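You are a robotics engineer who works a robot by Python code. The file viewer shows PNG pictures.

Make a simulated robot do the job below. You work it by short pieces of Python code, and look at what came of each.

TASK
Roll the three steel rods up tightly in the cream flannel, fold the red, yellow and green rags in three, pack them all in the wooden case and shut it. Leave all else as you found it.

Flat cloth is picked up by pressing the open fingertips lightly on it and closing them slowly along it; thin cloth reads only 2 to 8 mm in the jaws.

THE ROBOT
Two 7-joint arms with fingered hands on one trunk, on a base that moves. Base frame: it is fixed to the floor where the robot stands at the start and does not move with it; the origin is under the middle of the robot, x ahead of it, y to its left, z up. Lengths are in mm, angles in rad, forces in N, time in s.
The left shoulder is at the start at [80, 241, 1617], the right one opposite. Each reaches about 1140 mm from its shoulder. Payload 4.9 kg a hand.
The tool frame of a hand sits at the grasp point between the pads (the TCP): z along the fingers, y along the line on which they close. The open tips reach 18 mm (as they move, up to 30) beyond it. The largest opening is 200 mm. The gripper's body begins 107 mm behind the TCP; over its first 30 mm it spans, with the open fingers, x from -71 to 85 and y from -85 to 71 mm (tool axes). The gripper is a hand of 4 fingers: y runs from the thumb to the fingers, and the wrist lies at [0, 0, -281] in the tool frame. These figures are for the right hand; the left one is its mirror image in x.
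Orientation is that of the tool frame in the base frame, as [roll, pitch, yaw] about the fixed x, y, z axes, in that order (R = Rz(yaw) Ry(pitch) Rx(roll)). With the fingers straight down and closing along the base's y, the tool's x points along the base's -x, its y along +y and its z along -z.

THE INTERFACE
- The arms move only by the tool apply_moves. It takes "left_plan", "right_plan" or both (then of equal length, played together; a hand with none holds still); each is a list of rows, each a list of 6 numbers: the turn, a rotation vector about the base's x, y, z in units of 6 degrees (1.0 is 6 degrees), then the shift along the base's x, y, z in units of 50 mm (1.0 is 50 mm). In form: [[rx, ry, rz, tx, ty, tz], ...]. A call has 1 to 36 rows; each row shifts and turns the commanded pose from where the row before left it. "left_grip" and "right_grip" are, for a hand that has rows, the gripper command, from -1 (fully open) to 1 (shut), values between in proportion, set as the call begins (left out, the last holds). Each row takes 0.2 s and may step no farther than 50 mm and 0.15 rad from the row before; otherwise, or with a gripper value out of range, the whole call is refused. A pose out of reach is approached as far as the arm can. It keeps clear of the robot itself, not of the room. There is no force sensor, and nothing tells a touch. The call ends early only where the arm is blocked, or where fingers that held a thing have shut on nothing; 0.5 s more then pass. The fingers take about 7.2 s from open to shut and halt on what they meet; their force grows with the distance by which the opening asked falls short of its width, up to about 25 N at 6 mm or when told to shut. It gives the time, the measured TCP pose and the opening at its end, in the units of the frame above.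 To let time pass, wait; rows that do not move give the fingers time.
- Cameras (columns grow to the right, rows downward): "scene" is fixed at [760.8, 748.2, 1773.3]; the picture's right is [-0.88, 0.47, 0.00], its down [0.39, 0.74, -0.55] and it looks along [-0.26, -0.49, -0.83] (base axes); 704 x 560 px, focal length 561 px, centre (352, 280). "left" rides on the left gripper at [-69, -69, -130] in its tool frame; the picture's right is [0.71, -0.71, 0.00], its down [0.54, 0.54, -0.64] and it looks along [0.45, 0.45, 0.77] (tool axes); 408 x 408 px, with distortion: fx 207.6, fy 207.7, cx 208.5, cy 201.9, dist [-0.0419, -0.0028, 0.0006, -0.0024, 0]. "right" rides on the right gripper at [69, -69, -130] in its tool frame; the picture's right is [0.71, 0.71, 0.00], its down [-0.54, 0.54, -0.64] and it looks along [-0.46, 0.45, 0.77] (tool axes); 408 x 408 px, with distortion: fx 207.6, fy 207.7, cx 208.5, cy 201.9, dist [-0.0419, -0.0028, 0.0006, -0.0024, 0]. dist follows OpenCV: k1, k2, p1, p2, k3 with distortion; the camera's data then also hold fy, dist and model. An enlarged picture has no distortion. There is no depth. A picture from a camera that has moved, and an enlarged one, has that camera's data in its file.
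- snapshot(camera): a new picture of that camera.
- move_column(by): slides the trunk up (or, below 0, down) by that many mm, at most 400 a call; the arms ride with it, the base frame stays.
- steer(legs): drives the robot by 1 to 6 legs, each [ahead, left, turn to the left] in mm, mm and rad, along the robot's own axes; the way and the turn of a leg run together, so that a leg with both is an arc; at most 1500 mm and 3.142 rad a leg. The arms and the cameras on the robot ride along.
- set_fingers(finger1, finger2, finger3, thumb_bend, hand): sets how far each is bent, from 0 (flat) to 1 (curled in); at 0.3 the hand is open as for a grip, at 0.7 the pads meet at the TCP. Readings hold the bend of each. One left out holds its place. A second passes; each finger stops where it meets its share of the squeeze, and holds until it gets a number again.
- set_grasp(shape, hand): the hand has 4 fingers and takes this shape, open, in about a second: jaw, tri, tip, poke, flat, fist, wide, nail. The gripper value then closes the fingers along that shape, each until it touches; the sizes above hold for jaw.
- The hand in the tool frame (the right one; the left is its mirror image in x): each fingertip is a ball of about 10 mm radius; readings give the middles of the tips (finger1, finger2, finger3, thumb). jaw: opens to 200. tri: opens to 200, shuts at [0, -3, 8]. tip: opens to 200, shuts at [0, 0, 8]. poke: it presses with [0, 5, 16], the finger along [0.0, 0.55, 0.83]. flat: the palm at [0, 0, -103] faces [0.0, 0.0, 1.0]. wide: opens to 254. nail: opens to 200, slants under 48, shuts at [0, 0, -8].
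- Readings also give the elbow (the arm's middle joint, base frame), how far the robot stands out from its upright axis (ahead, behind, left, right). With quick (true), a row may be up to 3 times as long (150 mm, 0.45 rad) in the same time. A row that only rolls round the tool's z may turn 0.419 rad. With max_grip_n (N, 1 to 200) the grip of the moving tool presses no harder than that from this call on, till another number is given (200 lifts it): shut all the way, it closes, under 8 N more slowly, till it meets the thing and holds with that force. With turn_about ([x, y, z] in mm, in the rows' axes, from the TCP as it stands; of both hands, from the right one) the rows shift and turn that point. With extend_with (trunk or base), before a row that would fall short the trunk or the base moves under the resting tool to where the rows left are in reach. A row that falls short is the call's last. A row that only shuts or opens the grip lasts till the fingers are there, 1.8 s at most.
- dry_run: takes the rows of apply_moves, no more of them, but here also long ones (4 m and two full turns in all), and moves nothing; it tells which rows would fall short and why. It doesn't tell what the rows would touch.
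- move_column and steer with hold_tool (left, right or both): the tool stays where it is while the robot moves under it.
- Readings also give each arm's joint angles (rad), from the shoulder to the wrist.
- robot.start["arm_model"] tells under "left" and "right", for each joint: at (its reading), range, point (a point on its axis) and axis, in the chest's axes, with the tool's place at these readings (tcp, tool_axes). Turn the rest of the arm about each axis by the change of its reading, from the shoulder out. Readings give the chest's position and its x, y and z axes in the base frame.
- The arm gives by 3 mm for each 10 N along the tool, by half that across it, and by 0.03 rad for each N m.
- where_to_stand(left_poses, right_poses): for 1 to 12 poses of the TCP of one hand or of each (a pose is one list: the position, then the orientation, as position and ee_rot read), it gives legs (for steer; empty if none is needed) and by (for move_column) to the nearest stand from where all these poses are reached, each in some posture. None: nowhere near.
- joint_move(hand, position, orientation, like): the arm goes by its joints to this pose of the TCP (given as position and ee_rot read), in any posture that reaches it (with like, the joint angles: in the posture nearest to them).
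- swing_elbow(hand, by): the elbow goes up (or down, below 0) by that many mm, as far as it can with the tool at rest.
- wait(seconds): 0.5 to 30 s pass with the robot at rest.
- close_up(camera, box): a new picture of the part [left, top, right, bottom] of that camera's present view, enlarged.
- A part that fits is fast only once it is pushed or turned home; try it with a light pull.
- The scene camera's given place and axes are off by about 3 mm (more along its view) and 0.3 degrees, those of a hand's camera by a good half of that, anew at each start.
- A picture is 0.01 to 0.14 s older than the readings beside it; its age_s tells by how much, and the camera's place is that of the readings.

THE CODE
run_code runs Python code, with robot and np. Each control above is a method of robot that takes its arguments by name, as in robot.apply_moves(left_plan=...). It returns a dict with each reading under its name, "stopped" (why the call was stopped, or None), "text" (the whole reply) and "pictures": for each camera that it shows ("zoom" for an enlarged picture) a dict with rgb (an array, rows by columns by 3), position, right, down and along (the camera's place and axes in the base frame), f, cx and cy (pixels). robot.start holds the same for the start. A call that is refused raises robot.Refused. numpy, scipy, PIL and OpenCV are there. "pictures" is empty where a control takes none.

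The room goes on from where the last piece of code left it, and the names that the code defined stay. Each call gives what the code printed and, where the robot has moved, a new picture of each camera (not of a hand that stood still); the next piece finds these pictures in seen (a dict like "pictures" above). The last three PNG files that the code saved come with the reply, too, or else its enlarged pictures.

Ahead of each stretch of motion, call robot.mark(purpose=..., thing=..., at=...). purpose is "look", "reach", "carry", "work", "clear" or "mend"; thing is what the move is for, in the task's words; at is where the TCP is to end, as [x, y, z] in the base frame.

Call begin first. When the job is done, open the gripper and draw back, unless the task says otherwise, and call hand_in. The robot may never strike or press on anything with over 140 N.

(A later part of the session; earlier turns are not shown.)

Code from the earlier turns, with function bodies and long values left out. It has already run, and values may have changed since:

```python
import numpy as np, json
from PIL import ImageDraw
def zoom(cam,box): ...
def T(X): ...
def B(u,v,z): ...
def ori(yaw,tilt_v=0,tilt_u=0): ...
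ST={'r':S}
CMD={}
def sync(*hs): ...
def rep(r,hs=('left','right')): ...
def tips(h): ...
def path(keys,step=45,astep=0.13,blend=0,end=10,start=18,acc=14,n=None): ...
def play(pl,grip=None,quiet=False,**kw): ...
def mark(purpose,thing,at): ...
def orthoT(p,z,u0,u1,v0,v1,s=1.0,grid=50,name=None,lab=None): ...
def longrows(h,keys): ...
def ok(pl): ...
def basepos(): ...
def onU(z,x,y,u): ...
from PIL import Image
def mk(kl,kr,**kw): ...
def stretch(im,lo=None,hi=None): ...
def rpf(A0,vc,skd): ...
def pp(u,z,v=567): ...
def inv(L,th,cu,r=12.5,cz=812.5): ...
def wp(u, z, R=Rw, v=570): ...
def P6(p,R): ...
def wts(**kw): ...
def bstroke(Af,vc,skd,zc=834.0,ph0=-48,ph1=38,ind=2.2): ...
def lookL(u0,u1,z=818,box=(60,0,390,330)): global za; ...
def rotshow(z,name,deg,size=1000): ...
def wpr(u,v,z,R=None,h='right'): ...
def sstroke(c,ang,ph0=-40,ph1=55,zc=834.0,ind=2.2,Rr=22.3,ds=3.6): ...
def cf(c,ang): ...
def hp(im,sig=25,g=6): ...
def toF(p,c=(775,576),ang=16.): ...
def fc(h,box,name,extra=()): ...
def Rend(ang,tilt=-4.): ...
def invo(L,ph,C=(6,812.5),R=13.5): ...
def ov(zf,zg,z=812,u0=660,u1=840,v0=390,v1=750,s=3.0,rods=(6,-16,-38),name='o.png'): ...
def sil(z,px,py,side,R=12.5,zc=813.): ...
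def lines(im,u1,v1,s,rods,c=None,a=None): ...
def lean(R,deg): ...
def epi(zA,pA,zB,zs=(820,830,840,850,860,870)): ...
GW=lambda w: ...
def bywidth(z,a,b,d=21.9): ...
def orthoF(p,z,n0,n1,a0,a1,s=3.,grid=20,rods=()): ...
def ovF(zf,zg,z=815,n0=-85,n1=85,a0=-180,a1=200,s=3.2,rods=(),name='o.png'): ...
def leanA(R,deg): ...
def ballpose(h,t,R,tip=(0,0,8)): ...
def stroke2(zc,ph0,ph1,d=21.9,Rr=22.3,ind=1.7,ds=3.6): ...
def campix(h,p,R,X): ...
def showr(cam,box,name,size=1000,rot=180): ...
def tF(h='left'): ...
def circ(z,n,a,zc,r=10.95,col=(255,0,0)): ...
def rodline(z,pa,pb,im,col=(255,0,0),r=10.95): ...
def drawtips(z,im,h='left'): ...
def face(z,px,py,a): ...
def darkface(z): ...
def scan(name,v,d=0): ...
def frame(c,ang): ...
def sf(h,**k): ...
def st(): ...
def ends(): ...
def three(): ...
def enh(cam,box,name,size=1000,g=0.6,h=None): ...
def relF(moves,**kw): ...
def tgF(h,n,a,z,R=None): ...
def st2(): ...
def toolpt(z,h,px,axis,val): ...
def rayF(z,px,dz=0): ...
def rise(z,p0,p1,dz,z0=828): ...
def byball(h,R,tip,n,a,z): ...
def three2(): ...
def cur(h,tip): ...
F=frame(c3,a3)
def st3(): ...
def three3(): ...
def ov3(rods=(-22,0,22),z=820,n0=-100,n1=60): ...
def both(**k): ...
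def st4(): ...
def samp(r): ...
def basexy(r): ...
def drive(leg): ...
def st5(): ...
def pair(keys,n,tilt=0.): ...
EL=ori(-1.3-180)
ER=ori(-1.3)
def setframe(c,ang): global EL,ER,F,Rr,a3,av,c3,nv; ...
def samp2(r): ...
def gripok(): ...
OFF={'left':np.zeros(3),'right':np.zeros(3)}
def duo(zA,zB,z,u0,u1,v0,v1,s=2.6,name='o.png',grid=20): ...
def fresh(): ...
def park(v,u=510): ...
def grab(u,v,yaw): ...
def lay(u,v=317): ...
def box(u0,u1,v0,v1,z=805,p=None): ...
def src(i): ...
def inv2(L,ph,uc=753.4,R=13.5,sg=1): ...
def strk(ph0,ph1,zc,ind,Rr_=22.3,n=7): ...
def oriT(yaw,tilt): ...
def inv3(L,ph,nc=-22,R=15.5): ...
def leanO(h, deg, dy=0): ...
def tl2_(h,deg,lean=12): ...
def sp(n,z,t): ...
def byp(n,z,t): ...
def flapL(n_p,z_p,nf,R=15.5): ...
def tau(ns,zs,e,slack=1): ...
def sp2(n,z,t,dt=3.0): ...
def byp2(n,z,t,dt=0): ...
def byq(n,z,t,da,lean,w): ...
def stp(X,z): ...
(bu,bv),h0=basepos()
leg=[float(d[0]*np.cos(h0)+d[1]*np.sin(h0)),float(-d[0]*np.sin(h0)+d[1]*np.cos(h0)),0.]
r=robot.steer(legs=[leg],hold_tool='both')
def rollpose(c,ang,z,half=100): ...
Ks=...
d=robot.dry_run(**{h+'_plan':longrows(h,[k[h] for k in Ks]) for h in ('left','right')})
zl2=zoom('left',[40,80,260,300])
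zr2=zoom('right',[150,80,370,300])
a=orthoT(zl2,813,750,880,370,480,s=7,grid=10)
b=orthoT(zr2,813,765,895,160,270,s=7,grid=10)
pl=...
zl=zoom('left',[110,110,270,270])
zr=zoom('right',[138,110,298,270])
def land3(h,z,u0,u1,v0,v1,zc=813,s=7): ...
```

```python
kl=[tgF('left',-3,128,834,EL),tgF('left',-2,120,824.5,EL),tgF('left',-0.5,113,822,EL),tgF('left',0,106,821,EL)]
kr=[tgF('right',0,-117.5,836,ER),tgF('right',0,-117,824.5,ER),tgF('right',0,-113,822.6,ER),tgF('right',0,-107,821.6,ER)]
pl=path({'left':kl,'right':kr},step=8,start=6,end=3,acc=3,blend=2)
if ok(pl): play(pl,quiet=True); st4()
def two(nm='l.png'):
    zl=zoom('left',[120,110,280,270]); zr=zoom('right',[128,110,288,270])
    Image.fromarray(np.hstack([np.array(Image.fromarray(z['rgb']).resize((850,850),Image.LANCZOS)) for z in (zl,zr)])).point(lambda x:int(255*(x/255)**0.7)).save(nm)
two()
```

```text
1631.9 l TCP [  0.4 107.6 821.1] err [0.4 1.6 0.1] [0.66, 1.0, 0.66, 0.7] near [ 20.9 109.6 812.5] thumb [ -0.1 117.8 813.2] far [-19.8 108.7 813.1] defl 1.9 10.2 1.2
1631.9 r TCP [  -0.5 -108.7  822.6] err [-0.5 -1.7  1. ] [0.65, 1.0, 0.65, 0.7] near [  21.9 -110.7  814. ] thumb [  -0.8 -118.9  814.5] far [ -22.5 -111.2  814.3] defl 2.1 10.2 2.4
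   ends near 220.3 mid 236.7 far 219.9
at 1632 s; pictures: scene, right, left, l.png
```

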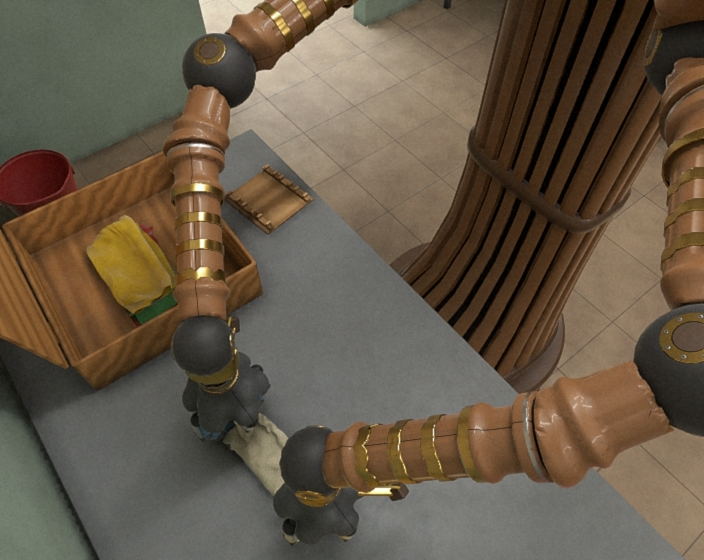

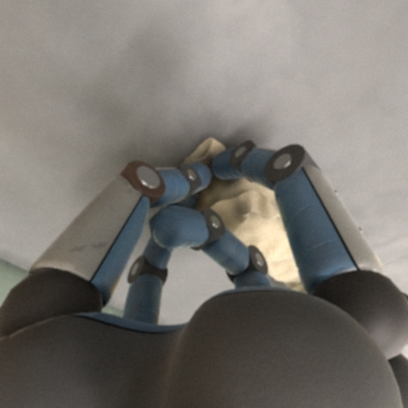

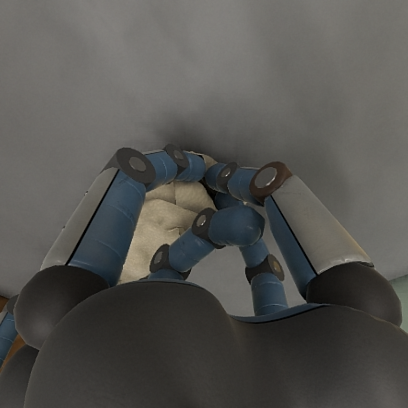

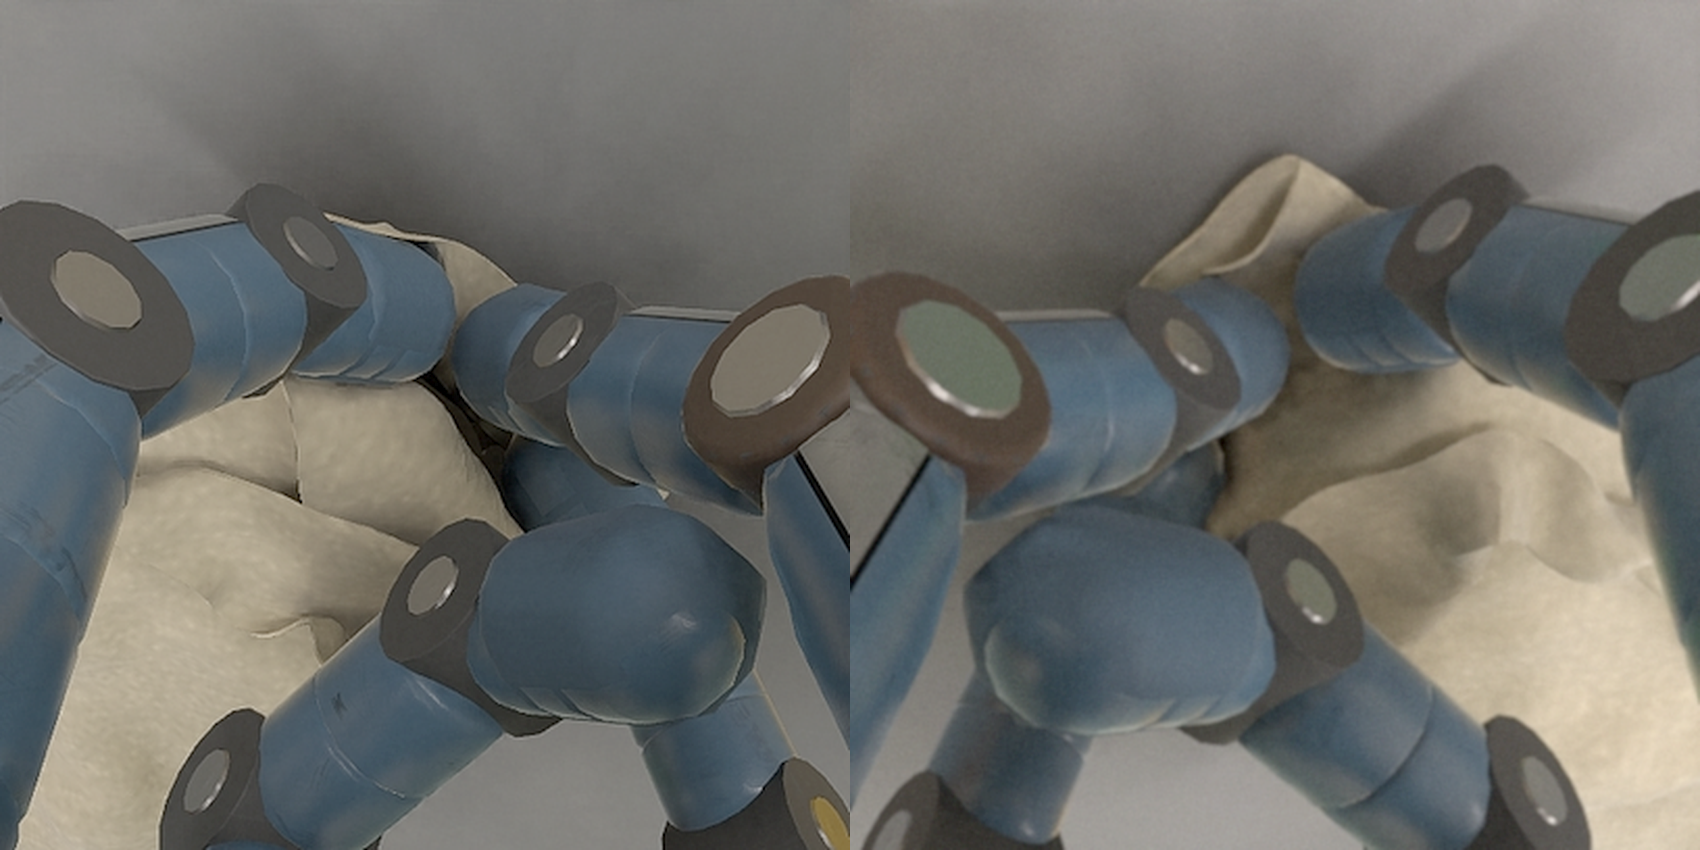

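```python
import time, inspect
st4(); samp2(ST['r'])
s=robot.snapshot(camera='scene')
Image.fromarray(s['pictures']['scene']['rgb']).resize((1408,1120),Image.LANCZOS).save('s.png')
two()
for h in ('left','right'): print(h, T(CMD[h][0]), OFF[h], CMD[h][1].as_euler('xyz'))
```

```text
1631.9 l TCP [  0.4 107.6 821.1] err [0.4 1.6 0.1] [0.66, 1.0, 0.66, 0.7] near [ 20.9 109.6 812.5] thumb [ -0.1 117.8 813.2] far [-19.8 108.7 813.1] defl 1.9 10.2 1.2
1631.9 r TCP [  -0.5 -108.7  822.6] err [-0.5 -1.7  1. ] [0.65, 1.0, 0.65, 0.7] near [  21.9 -110.7  814. ] thumb [  -0.8 -118.9  814.5] far [ -22.5 -111.2  814.3] defl 2.1 10.2 2.4
   ends near 220.3 mid 236.7 far 219.9
1631.9 F 11 lat 1.9 thumbF 3 load 1.1 L [0.66, 0.7] [-20.5  -1.9   8.6] [  0.4 -10.2   7.9] [20.2 -1.2  8. ] R [0.65, 0.7] [22.4 -2.1  8.6] [ -0.3 -10.2   8.1] [-22.   -2.4   8.3] [220.3 236.7 219.8]
left [799.7 427.1 820.8] [ 0.1 -1.1  0.2] [3.1 0.  0.3]
right [826.2 215.4 821.7] [-0.5 -0.9 -0.1] [-3.1  0.  -2.8]
at 1632 s; pictures: s.png, l.png
```

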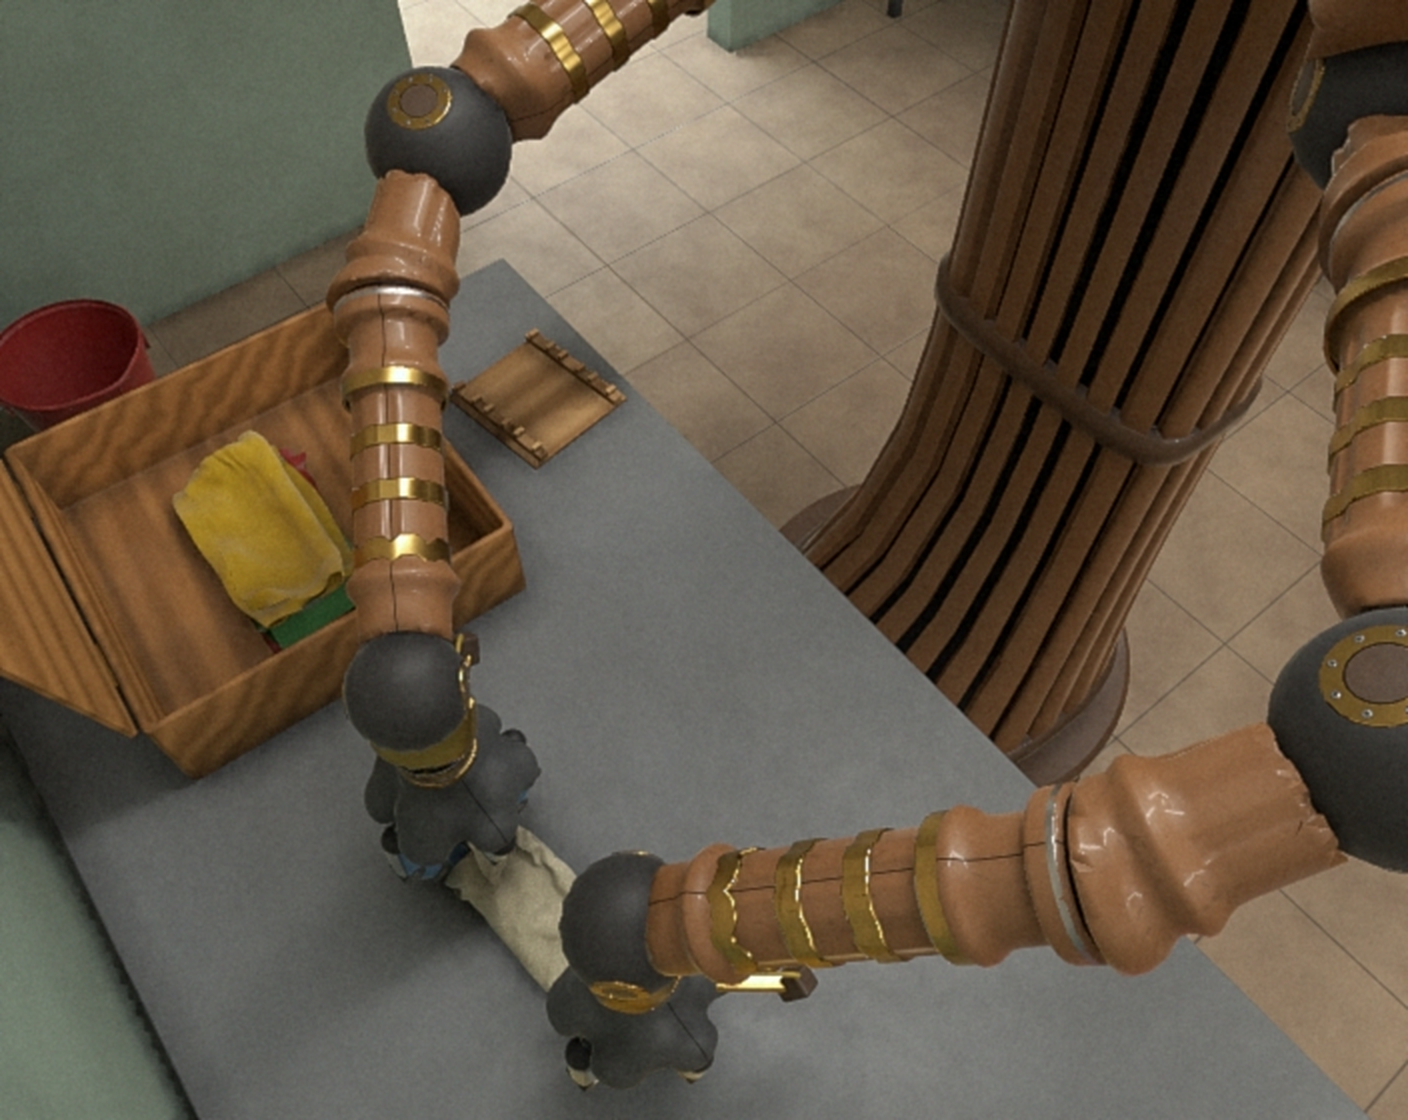

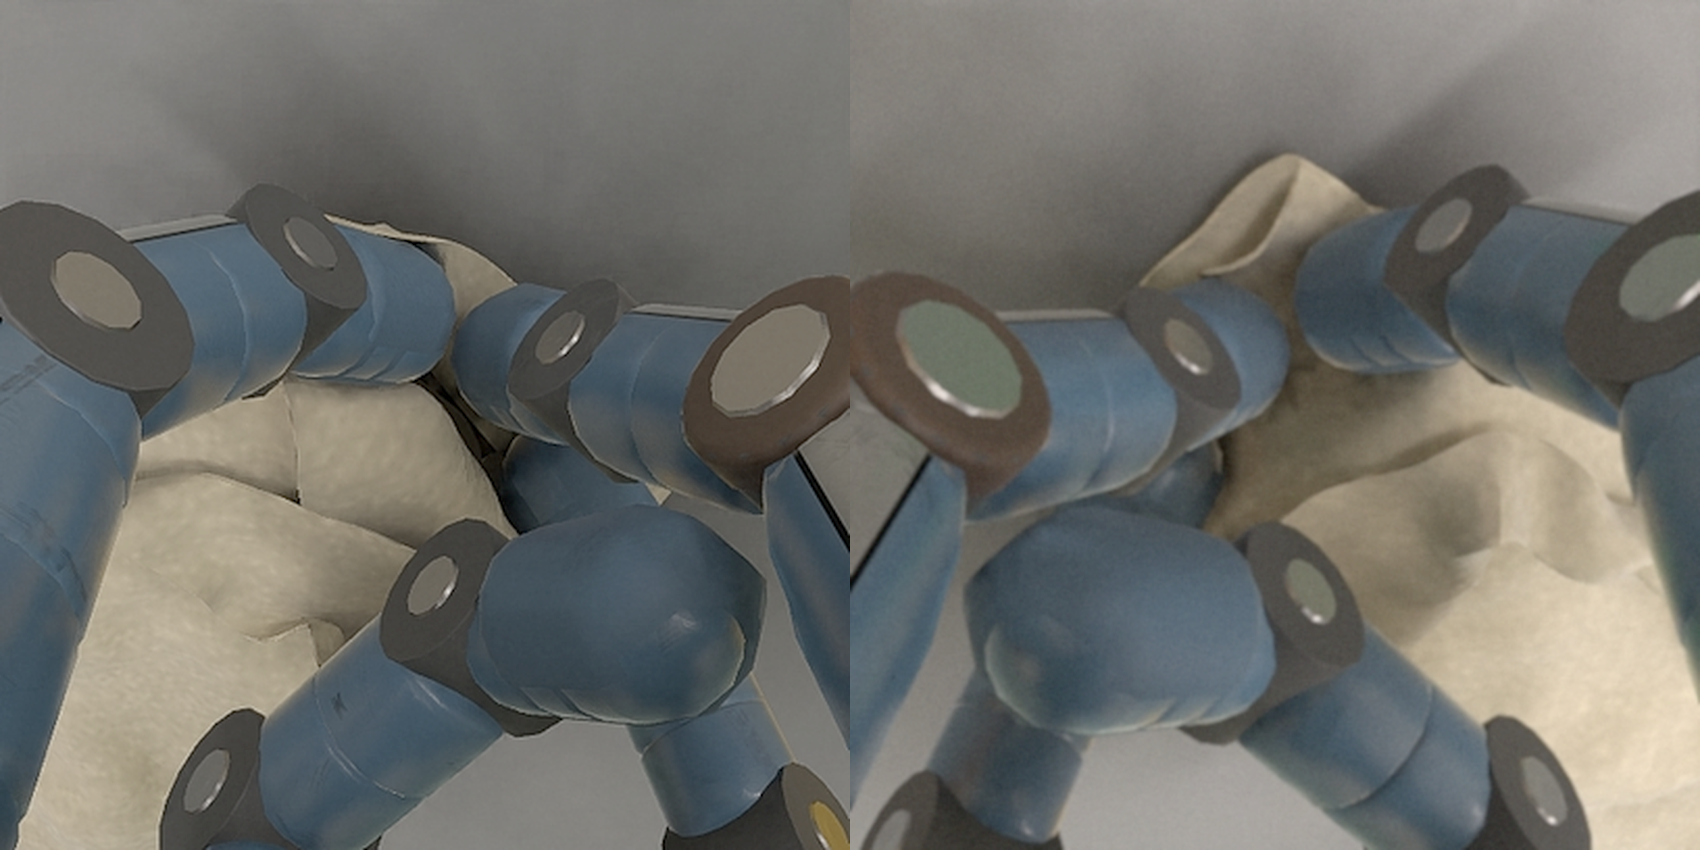

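```python
mark('reach','flannel roll with the three steel rods',F(0,100,820))
play(relF({'left':[(0,-12.5,-0.3)],'right':[(0,13.5,-0.6)]},n=5),quiet=True,max_grip_n=200); st4(); samp2(ST['r'])
both(thumb_bend=0.722); st4(); samp2(ST['r'])
two()
```

```text
1633.7 l TCP [  0.1 101.8 821.1] err [0.1 8.3 0.4] [0.66, 1.0, 0.66, 0.7] near [ 20.5 110.  814.2] thumb [  0.7 111.2 814.4] far [-18.8 106.3 813. ] defl 8.1 9.3 4.3
1633.7 r TCP [  -1.7 -101.6  822. ] err [-1.7 -8.1  1. ] [0.64, 1.0, 0.66, 0.7] near [  21.  -108.5  813.3] thumb [  -2.  -111.9  814. ] far [ -22.8 -112.   815.3] defl 7.0 10.2 10.2
   ends near 218.5 mid 223.1 far 218.3
1633.7 F 55 lat 7.4 thumbF 24 load 1.4 L [0.66, 0.7] [-20.3  -8.1   7. ] [-0.5 -9.3  6.8] [19.  -4.3  8.1] R [0.64, 0.7] [22.7 -7.   8.7] [ -0.3 -10.2   8.1] [-21.1 -10.2   6.9] [218.5 223.1 218.4]
1636.5 l TCP [  0.1 104.1 821.2] err [ 0.1 10.6  0.5] [0.66, 1.0, 0.67, 0.72] near [ 20.9 112.9 813.4] thumb [  0.6 106.7 819.6] far [-16.8 105.2 812.2] defl 8.7 2.6 0.9
1636.5 r TCP [  -2.  -103.8  821.7] err [ -2.  -10.3   0.7] [0.66, 1.0, 0.66, 0.71] near [  16.7 -107.4  814.1] thumb [  -2.2 -109.5  816.6] far [ -23.3 -113.6  814.6] defl 3.7 5.7 9.5
   ends near 220.3 mid 216.2 far 218.9
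1636.5 F 70 lat 5.7 thumbF 46 load 1.2 L [0.66, 0.72] [-20.8  -8.7   8. ] [-0.5 -2.6  1.6] [16.9 -0.9  8.9] R [0.66, 0.71] [18.7 -3.7  7.6] [-0.2 -5.7  5.2] [-21.4  -9.5   7.3] [220.3 216.3 218.9]
at 1637 s; pictures: scene, right, left, l.png
```

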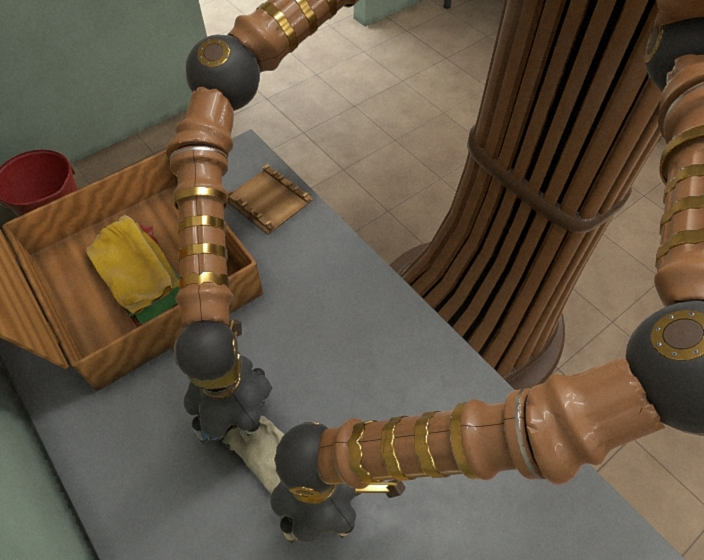

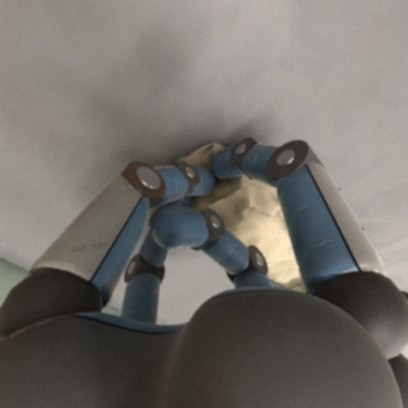

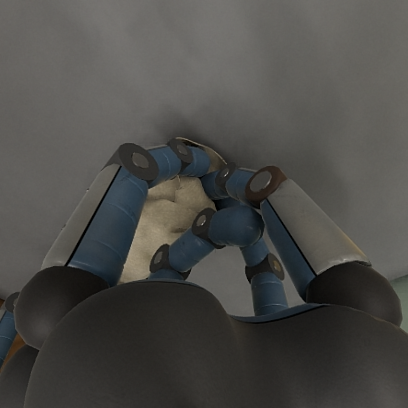

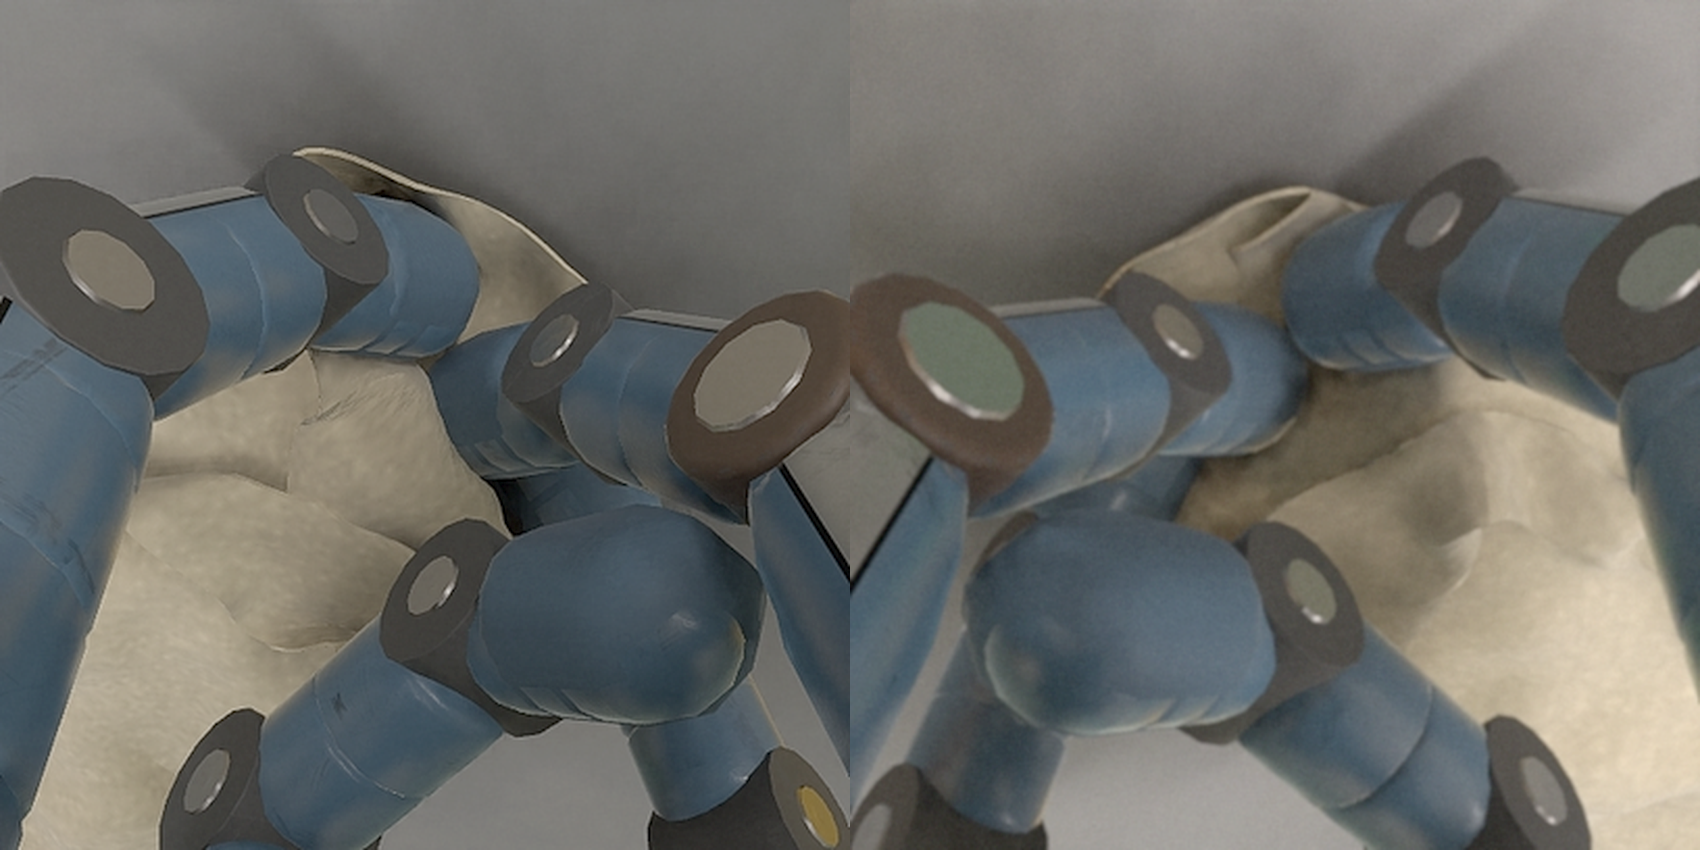

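```python
r=robot.snapshot(camera='left'); print({k:v for k,v in r.items() if k not in ('pictures','text')}.keys())
np.set_printoptions(precision=3,suppress=True)
print(ST['r']['text'])
np.set_printoptions(precision=1,suppress=True)
st4()
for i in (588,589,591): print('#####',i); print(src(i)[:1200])
```

```text
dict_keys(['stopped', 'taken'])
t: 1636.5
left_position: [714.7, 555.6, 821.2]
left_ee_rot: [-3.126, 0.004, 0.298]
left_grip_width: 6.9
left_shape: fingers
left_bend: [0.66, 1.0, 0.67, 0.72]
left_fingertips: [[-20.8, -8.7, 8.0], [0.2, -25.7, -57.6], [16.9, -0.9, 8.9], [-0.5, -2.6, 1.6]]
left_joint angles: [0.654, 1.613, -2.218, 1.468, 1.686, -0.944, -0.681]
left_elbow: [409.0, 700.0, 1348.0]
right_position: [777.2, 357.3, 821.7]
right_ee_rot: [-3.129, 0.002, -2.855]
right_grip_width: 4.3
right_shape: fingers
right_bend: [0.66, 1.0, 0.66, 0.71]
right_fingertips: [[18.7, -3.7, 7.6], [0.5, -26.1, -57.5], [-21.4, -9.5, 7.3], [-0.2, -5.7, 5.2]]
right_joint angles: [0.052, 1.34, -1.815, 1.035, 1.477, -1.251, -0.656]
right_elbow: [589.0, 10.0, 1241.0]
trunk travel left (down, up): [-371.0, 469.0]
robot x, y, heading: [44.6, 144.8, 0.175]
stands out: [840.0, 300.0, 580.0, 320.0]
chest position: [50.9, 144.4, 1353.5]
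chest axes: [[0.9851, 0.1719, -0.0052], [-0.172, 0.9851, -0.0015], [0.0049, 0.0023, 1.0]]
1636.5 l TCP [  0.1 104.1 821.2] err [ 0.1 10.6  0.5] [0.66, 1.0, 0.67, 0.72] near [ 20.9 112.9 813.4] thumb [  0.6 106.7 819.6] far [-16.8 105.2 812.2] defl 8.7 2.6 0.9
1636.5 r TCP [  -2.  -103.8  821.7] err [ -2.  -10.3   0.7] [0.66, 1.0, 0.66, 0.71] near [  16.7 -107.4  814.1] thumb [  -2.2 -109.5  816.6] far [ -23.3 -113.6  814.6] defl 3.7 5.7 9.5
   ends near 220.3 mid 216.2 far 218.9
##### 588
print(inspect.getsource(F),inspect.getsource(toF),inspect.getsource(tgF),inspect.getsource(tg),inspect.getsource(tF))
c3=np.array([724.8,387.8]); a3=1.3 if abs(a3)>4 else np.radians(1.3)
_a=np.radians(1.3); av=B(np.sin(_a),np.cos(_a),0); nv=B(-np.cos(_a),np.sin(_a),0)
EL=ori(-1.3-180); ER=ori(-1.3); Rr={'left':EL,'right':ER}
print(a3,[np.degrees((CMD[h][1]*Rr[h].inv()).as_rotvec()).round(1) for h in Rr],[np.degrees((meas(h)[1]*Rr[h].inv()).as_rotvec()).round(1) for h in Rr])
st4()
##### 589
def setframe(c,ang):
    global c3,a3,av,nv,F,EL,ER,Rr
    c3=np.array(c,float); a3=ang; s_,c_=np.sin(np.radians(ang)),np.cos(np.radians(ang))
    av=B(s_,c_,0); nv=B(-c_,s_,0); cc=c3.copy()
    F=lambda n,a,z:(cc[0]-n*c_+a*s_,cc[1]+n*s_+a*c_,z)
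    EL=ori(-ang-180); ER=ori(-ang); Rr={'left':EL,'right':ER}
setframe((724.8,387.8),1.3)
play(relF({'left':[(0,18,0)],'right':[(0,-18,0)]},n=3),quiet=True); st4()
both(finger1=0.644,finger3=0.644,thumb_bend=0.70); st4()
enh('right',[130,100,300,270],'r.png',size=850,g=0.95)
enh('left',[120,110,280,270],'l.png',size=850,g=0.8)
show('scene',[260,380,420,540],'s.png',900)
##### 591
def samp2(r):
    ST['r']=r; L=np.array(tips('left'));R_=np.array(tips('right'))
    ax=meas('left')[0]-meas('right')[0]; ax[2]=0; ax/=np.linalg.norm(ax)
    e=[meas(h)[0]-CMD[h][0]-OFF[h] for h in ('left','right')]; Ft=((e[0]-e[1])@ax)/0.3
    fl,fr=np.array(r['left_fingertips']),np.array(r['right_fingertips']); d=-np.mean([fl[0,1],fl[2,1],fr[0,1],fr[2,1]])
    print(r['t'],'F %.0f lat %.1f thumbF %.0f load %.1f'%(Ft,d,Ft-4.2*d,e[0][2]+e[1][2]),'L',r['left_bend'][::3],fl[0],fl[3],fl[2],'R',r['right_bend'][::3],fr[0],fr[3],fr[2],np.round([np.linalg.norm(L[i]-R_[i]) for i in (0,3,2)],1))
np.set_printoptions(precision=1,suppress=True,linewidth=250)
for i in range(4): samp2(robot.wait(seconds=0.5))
at 1640 s; pictures: none, as the robot has not moved
```

```python
np.set_printoptions(precision=1,suppress=True,linewidth=250)
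for i in range(3): samp2(robot.wait(seconds=0.5))
st4()
two()
```

```text
1644.0 F 66 lat 5.8 thumbF 42 load 0.9 L [0.65, 0.7] [-20.5 -10.5   7.7] [  0.3 -13.3  10.1] [19.1 -2.   9. ] R [0.67, 0.79] [18.2 -1.6  7.1] [-0.3  3.9 -2.4] [-19.9  -8.9   7.1] [219.  216.7 218.2]
1644.6 F 65 lat 6.4 thumbF 38 load 1.0 L [0.66, 0.8] [-19.6 -11.4   8. ] [-0.1  1.7  0.3] [22.4 -1.7  7.2] R [0.64, 0.7] [25.3 -2.5  7.9] [ -0.3 -11.4   4.2] [-21.5  -9.9   6.3] [220.4 216.3 218.5]
1645.2 F 63 lat 6.8 thumbF 35 load 0.9 L [0.66, 0.7] [-20.2 -12.3   9. ] [ -0.5 -15.8   8.9] [17.  -2.1  8.3] R [0.67, 0.81] [20.  -2.8  7.2] [-0.1  0.9  2.6] [-21.5  -9.9   6.3] [221.  221.1 218.4]
1645.2 l TCP [  0.2 102.9 820.8] err [0.2 9.4 0.1] [0.66, 1.0, 0.66, 0.7] near [ 20.5 115.3 812. ] thumb [  0.8 118.8 812.1] far [-16.7 105.2 812.5] defl 12.3 15.8 2.1
1645.2 r TCP [  -2.1 -103.   821.8] err [-2.1 -9.5  0.8] [0.67, 1.0, 0.66, 0.81] near [  18.  -105.7  814.6] thumb [  -2.2 -102.1  819.2] far [ -23.5 -113.1  815.6] defl 2.8 -0.9 9.9
   ends near 221.0 mid 221.0 far 218.4
at 1646 s; pictures: scene, l.png
```

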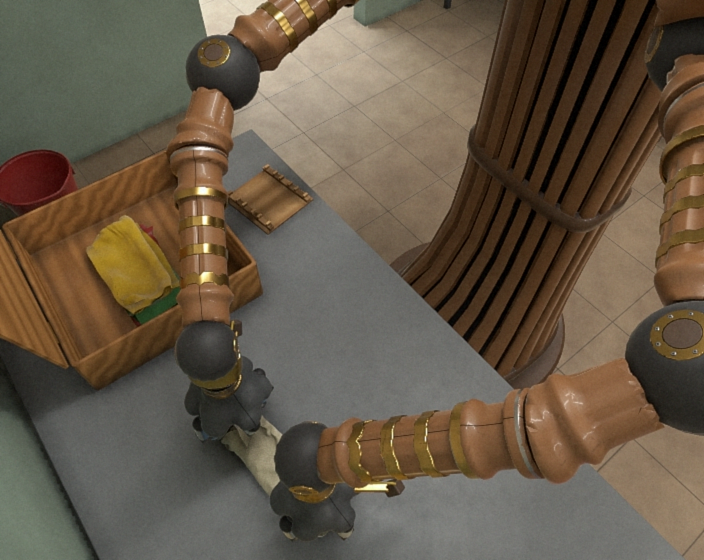

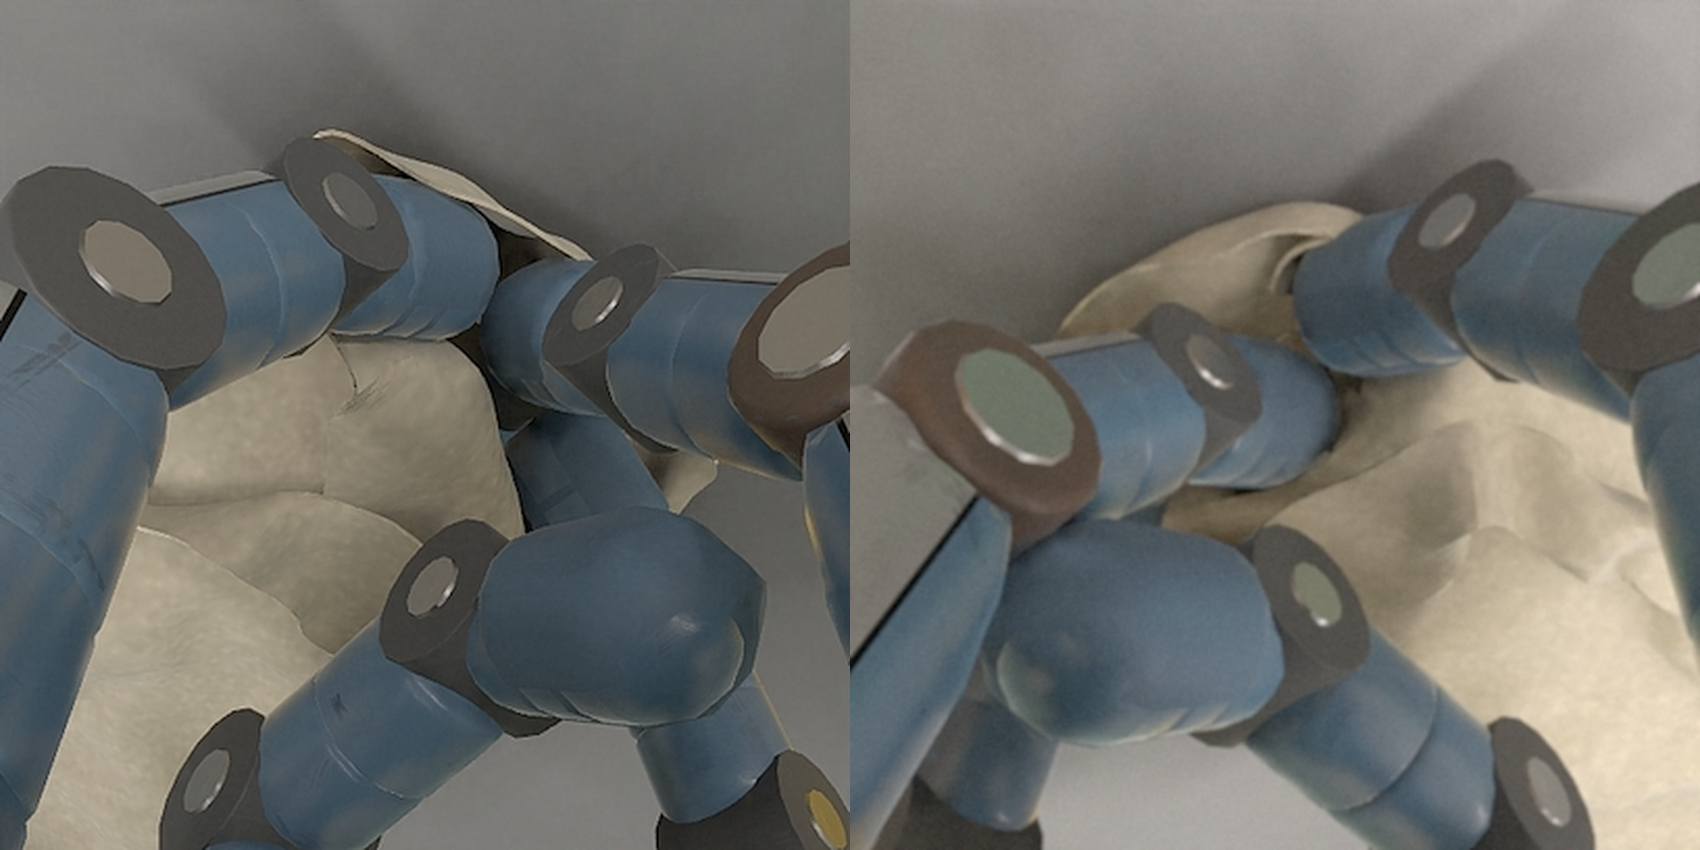

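```python
mark('mend','flannel roll with the three steel rods',F(0,100,820))
samp2(robot.set_fingers(hand='right',thumb_bend=0.695))
samp2(robot.set_fingers(hand='left',thumb_bend=0.695))
for i in range(2): samp2(robot.wait(seconds=0.5))
st4()
two()
```

```text
1647.0 F 57 lat 7.2 thumbF 27 load 0.6 L [0.65, 0.72] [-20.2 -12.3   9. ] [ 0.1 -3.   1.3] [18.6 -2.5  7.4] R [0.64, 0.69] [25.  -4.   6.5] [  0.6 -11.7   8.7] [-21.3 -10.2   7.7] [220.5 219.1 217.3]
1648.4 F 55 lat 8.1 thumbF 21 load 1.0 L [0.66, 0.7] [-20.2 -12.3   9. ] [ 0.1 -4.9  0. ] [22.2 -3.6  7.9] R [0.65, 0.69] [24.3 -5.8  8.4] [  0.6 -11.7   8.7] [-21.4 -10.7   7.6] [221.6 220.4 218.2]
1649.0 F 55 lat 8.0 thumbF 21 load 1.1 L [0.66, 0.69] [-20.2 -12.3   9. ] [-0.1 -5.  -0.7] [17.5 -3.5  9.3] R [0.66, 0.69] [20.1 -4.8  8.3] [  0.6 -11.7   8.7] [-22.3 -11.5   8.1] [220.5 220.3 219. ]
1649.6 F 55 lat 7.8 thumbF 22 load 1.1 L [0.66, 0.7] [-20.2 -12.3   9. ] [-0.2 -6.4  3.7] [23.3 -3.2  7.8] R [0.64, 0.69] [24.2 -4.8  8.3] [  0.5 -13.    7.2] [-22.2 -11.    6.9] [220.4 222.9 217.9]
1649.6 l TCP [  0.3 101.7 820.8] err [0.3 8.2 0.1] [0.66, 1.0, 0.65, 0.7] near [ 20.5 114.1 812. ] thumb [  0.5 108.1 817.2] far [-23. 105. 813.] defl 12.3 6.4 3.2
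1649.6 r TCP [  -1.9 -101.7  822. ] err [-1.9 -8.2  1. ] [0.64, 1.0, 0.65, 0.69] near [  22.3 -106.4  813.7] thumb [  -1.3 -114.7  814.9] far [ -24.  -112.9  815.3] defl 4.8 13.0 11.0
   ends near 220.5 mid 222.8 far 217.9
at 1650 s; pictures: scene, right, l.png
```

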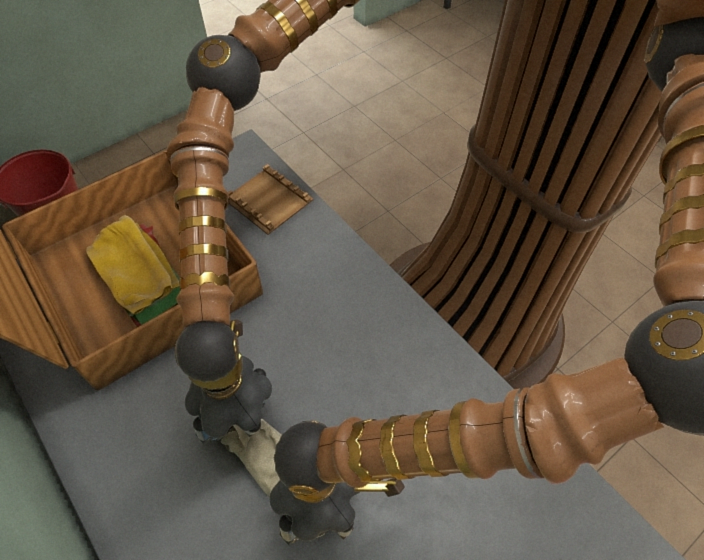

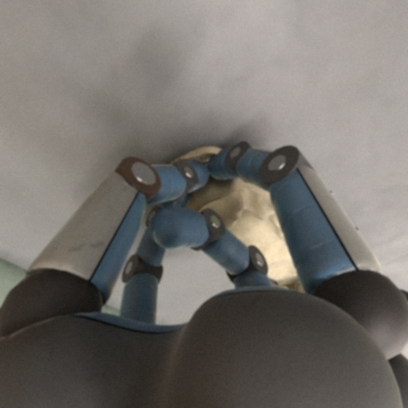

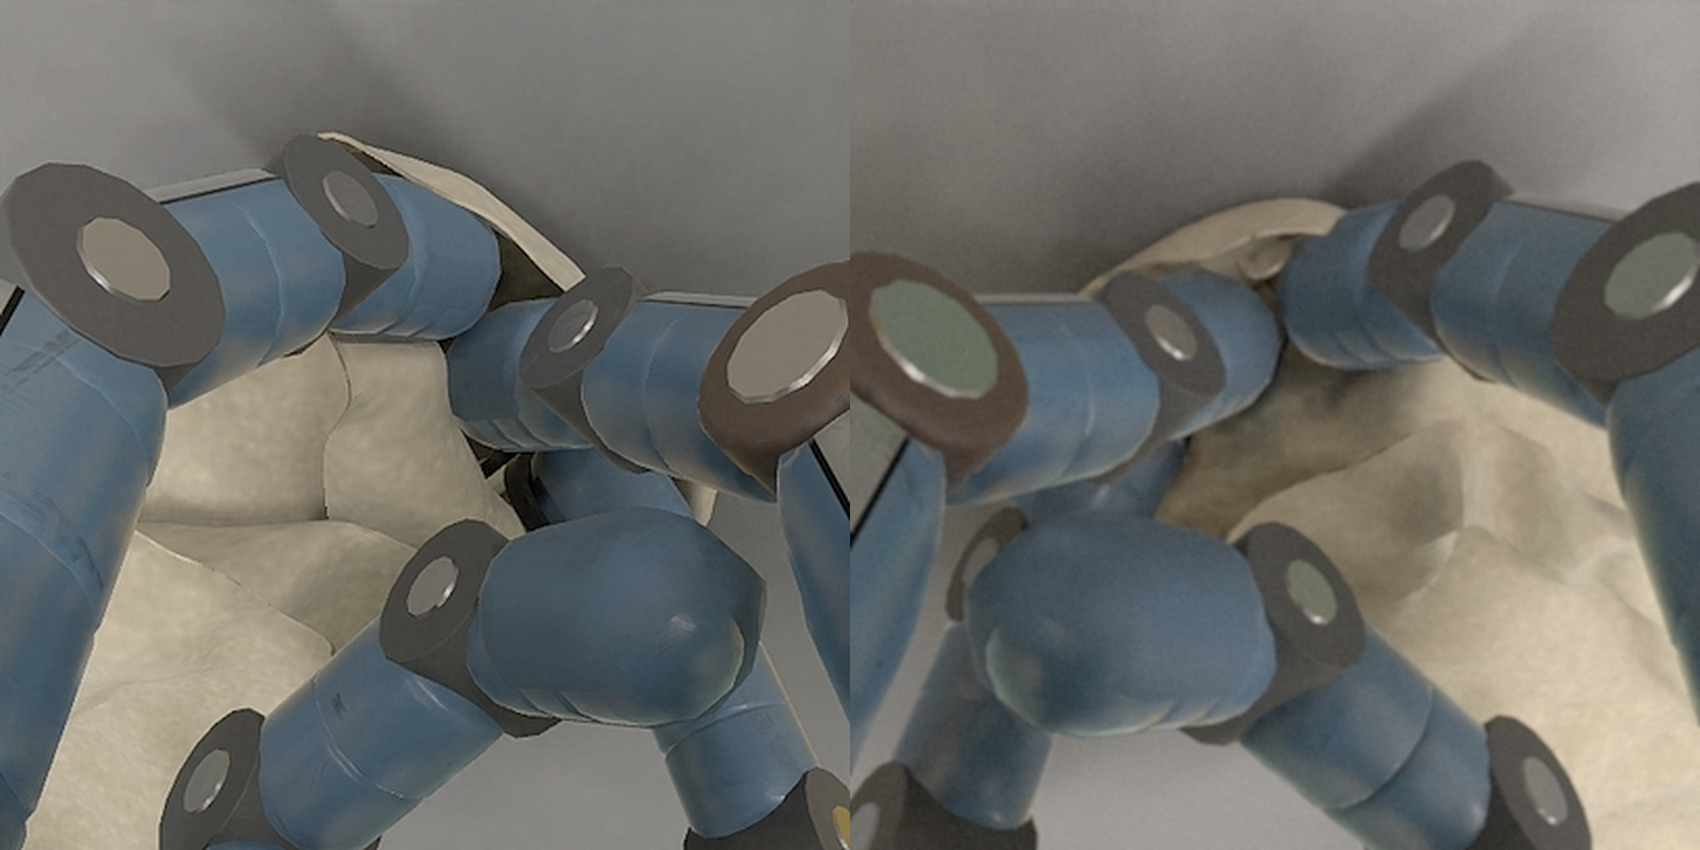

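```python
import re
samp2(robot.set_fingers(hand='left',finger1=0.668,finger3=0.672,thumb_bend=0.685))
samp2(robot.set_fingers(hand='right',finger1=0.668,finger3=0.666))
for i in range(3): samp2(robot.wait(seconds=0.5))
st4()
two()
```

```text
1654.6 F 54 lat 8.0 thumbF 20 load 1.3 L [0.65, 0.69] [-20.2 -12.3   9. ] [  0.  -11.2   5.1] [19.3 -3.9  8.4] R [0.64, 0.69] [24.2 -4.8  8.3] [  0.3 -11.8   8.1] [-22.2 -11.    6.9] [220.1 226.2 218.4]
1656.0 F 53 lat 8.2 thumbF 19 load 1.1 L [0.65, 0.69] [-20.2 -12.3   9. ] [  0.  -10.2   5.2] [22.4 -4.2  8. ] R [0.66, 0.69] [19.4 -4.4  8.2] [ -0.1 -11.2   8.2] [-19.7 -12.    7.8] [219.7 224.5 219.5]
1656.6 F 53 lat 8.3 thumbF 18 load 1.4 L [0.65, 0.7] [-20.2 -12.3   9. ] [  0.6 -12.3   6.6] [16.4 -4.1  8.3] R [0.67, 0.7] [17.7 -4.8  7.4] [  0.  -12.    7.9] [-19.7 -12.    7.8] [220.1 227.3 219.4]
1657.2 F 53 lat 8.6 thumbF 17 load 1.1 L [0.65, 0.69] [-20.2 -12.3   9. ] [  0.5 -10.    5.4] [20.7 -4.2  8. ] R [0.65, 0.69] [21.4 -5.5  8.1] [ 0.2 -9.6  4.7] [-18.9 -12.3   6.6] [220.7 222.7 219.8]
1657.8 F 53 lat 8.4 thumbF 18 load 1.5 L [0.65, 0.69] [-20.2 -12.3   9. ] [  0.8 -10.8   5.4] [15.6 -3.9  9.3] R [0.67, 0.7] [17.9 -5.4  7.8] [ 0.3 -9.2  6.5] [-20.4 -11.8   7.5] [220.6 223.  219. ]
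1657.8 l TCP [  0.2 101.6 821.1] err [0.2 8.1 0.4] [0.65, 1.0, 0.67, 0.69] near [ 20.5 113.9 812.3] thumb [ -0.5 112.4 815.8] far [-15.3 105.6 811.8] defl 12.3 10.8 3.9
1657.8 r TCP [  -1.6 -101.3  822.1] err [-1.6 -7.8  1.1] [0.67, 1.0, 0.66, 0.7] near [  16.3 -106.6  814.3] thumb [  -1.3 -110.5  815.7] far [ -21.9 -113.3  814.8] defl 5.4 9.2 11.8
   ends near 220.5 mid 222.9 far 219.0
at 1658 s; pictures: scene, l.png
```

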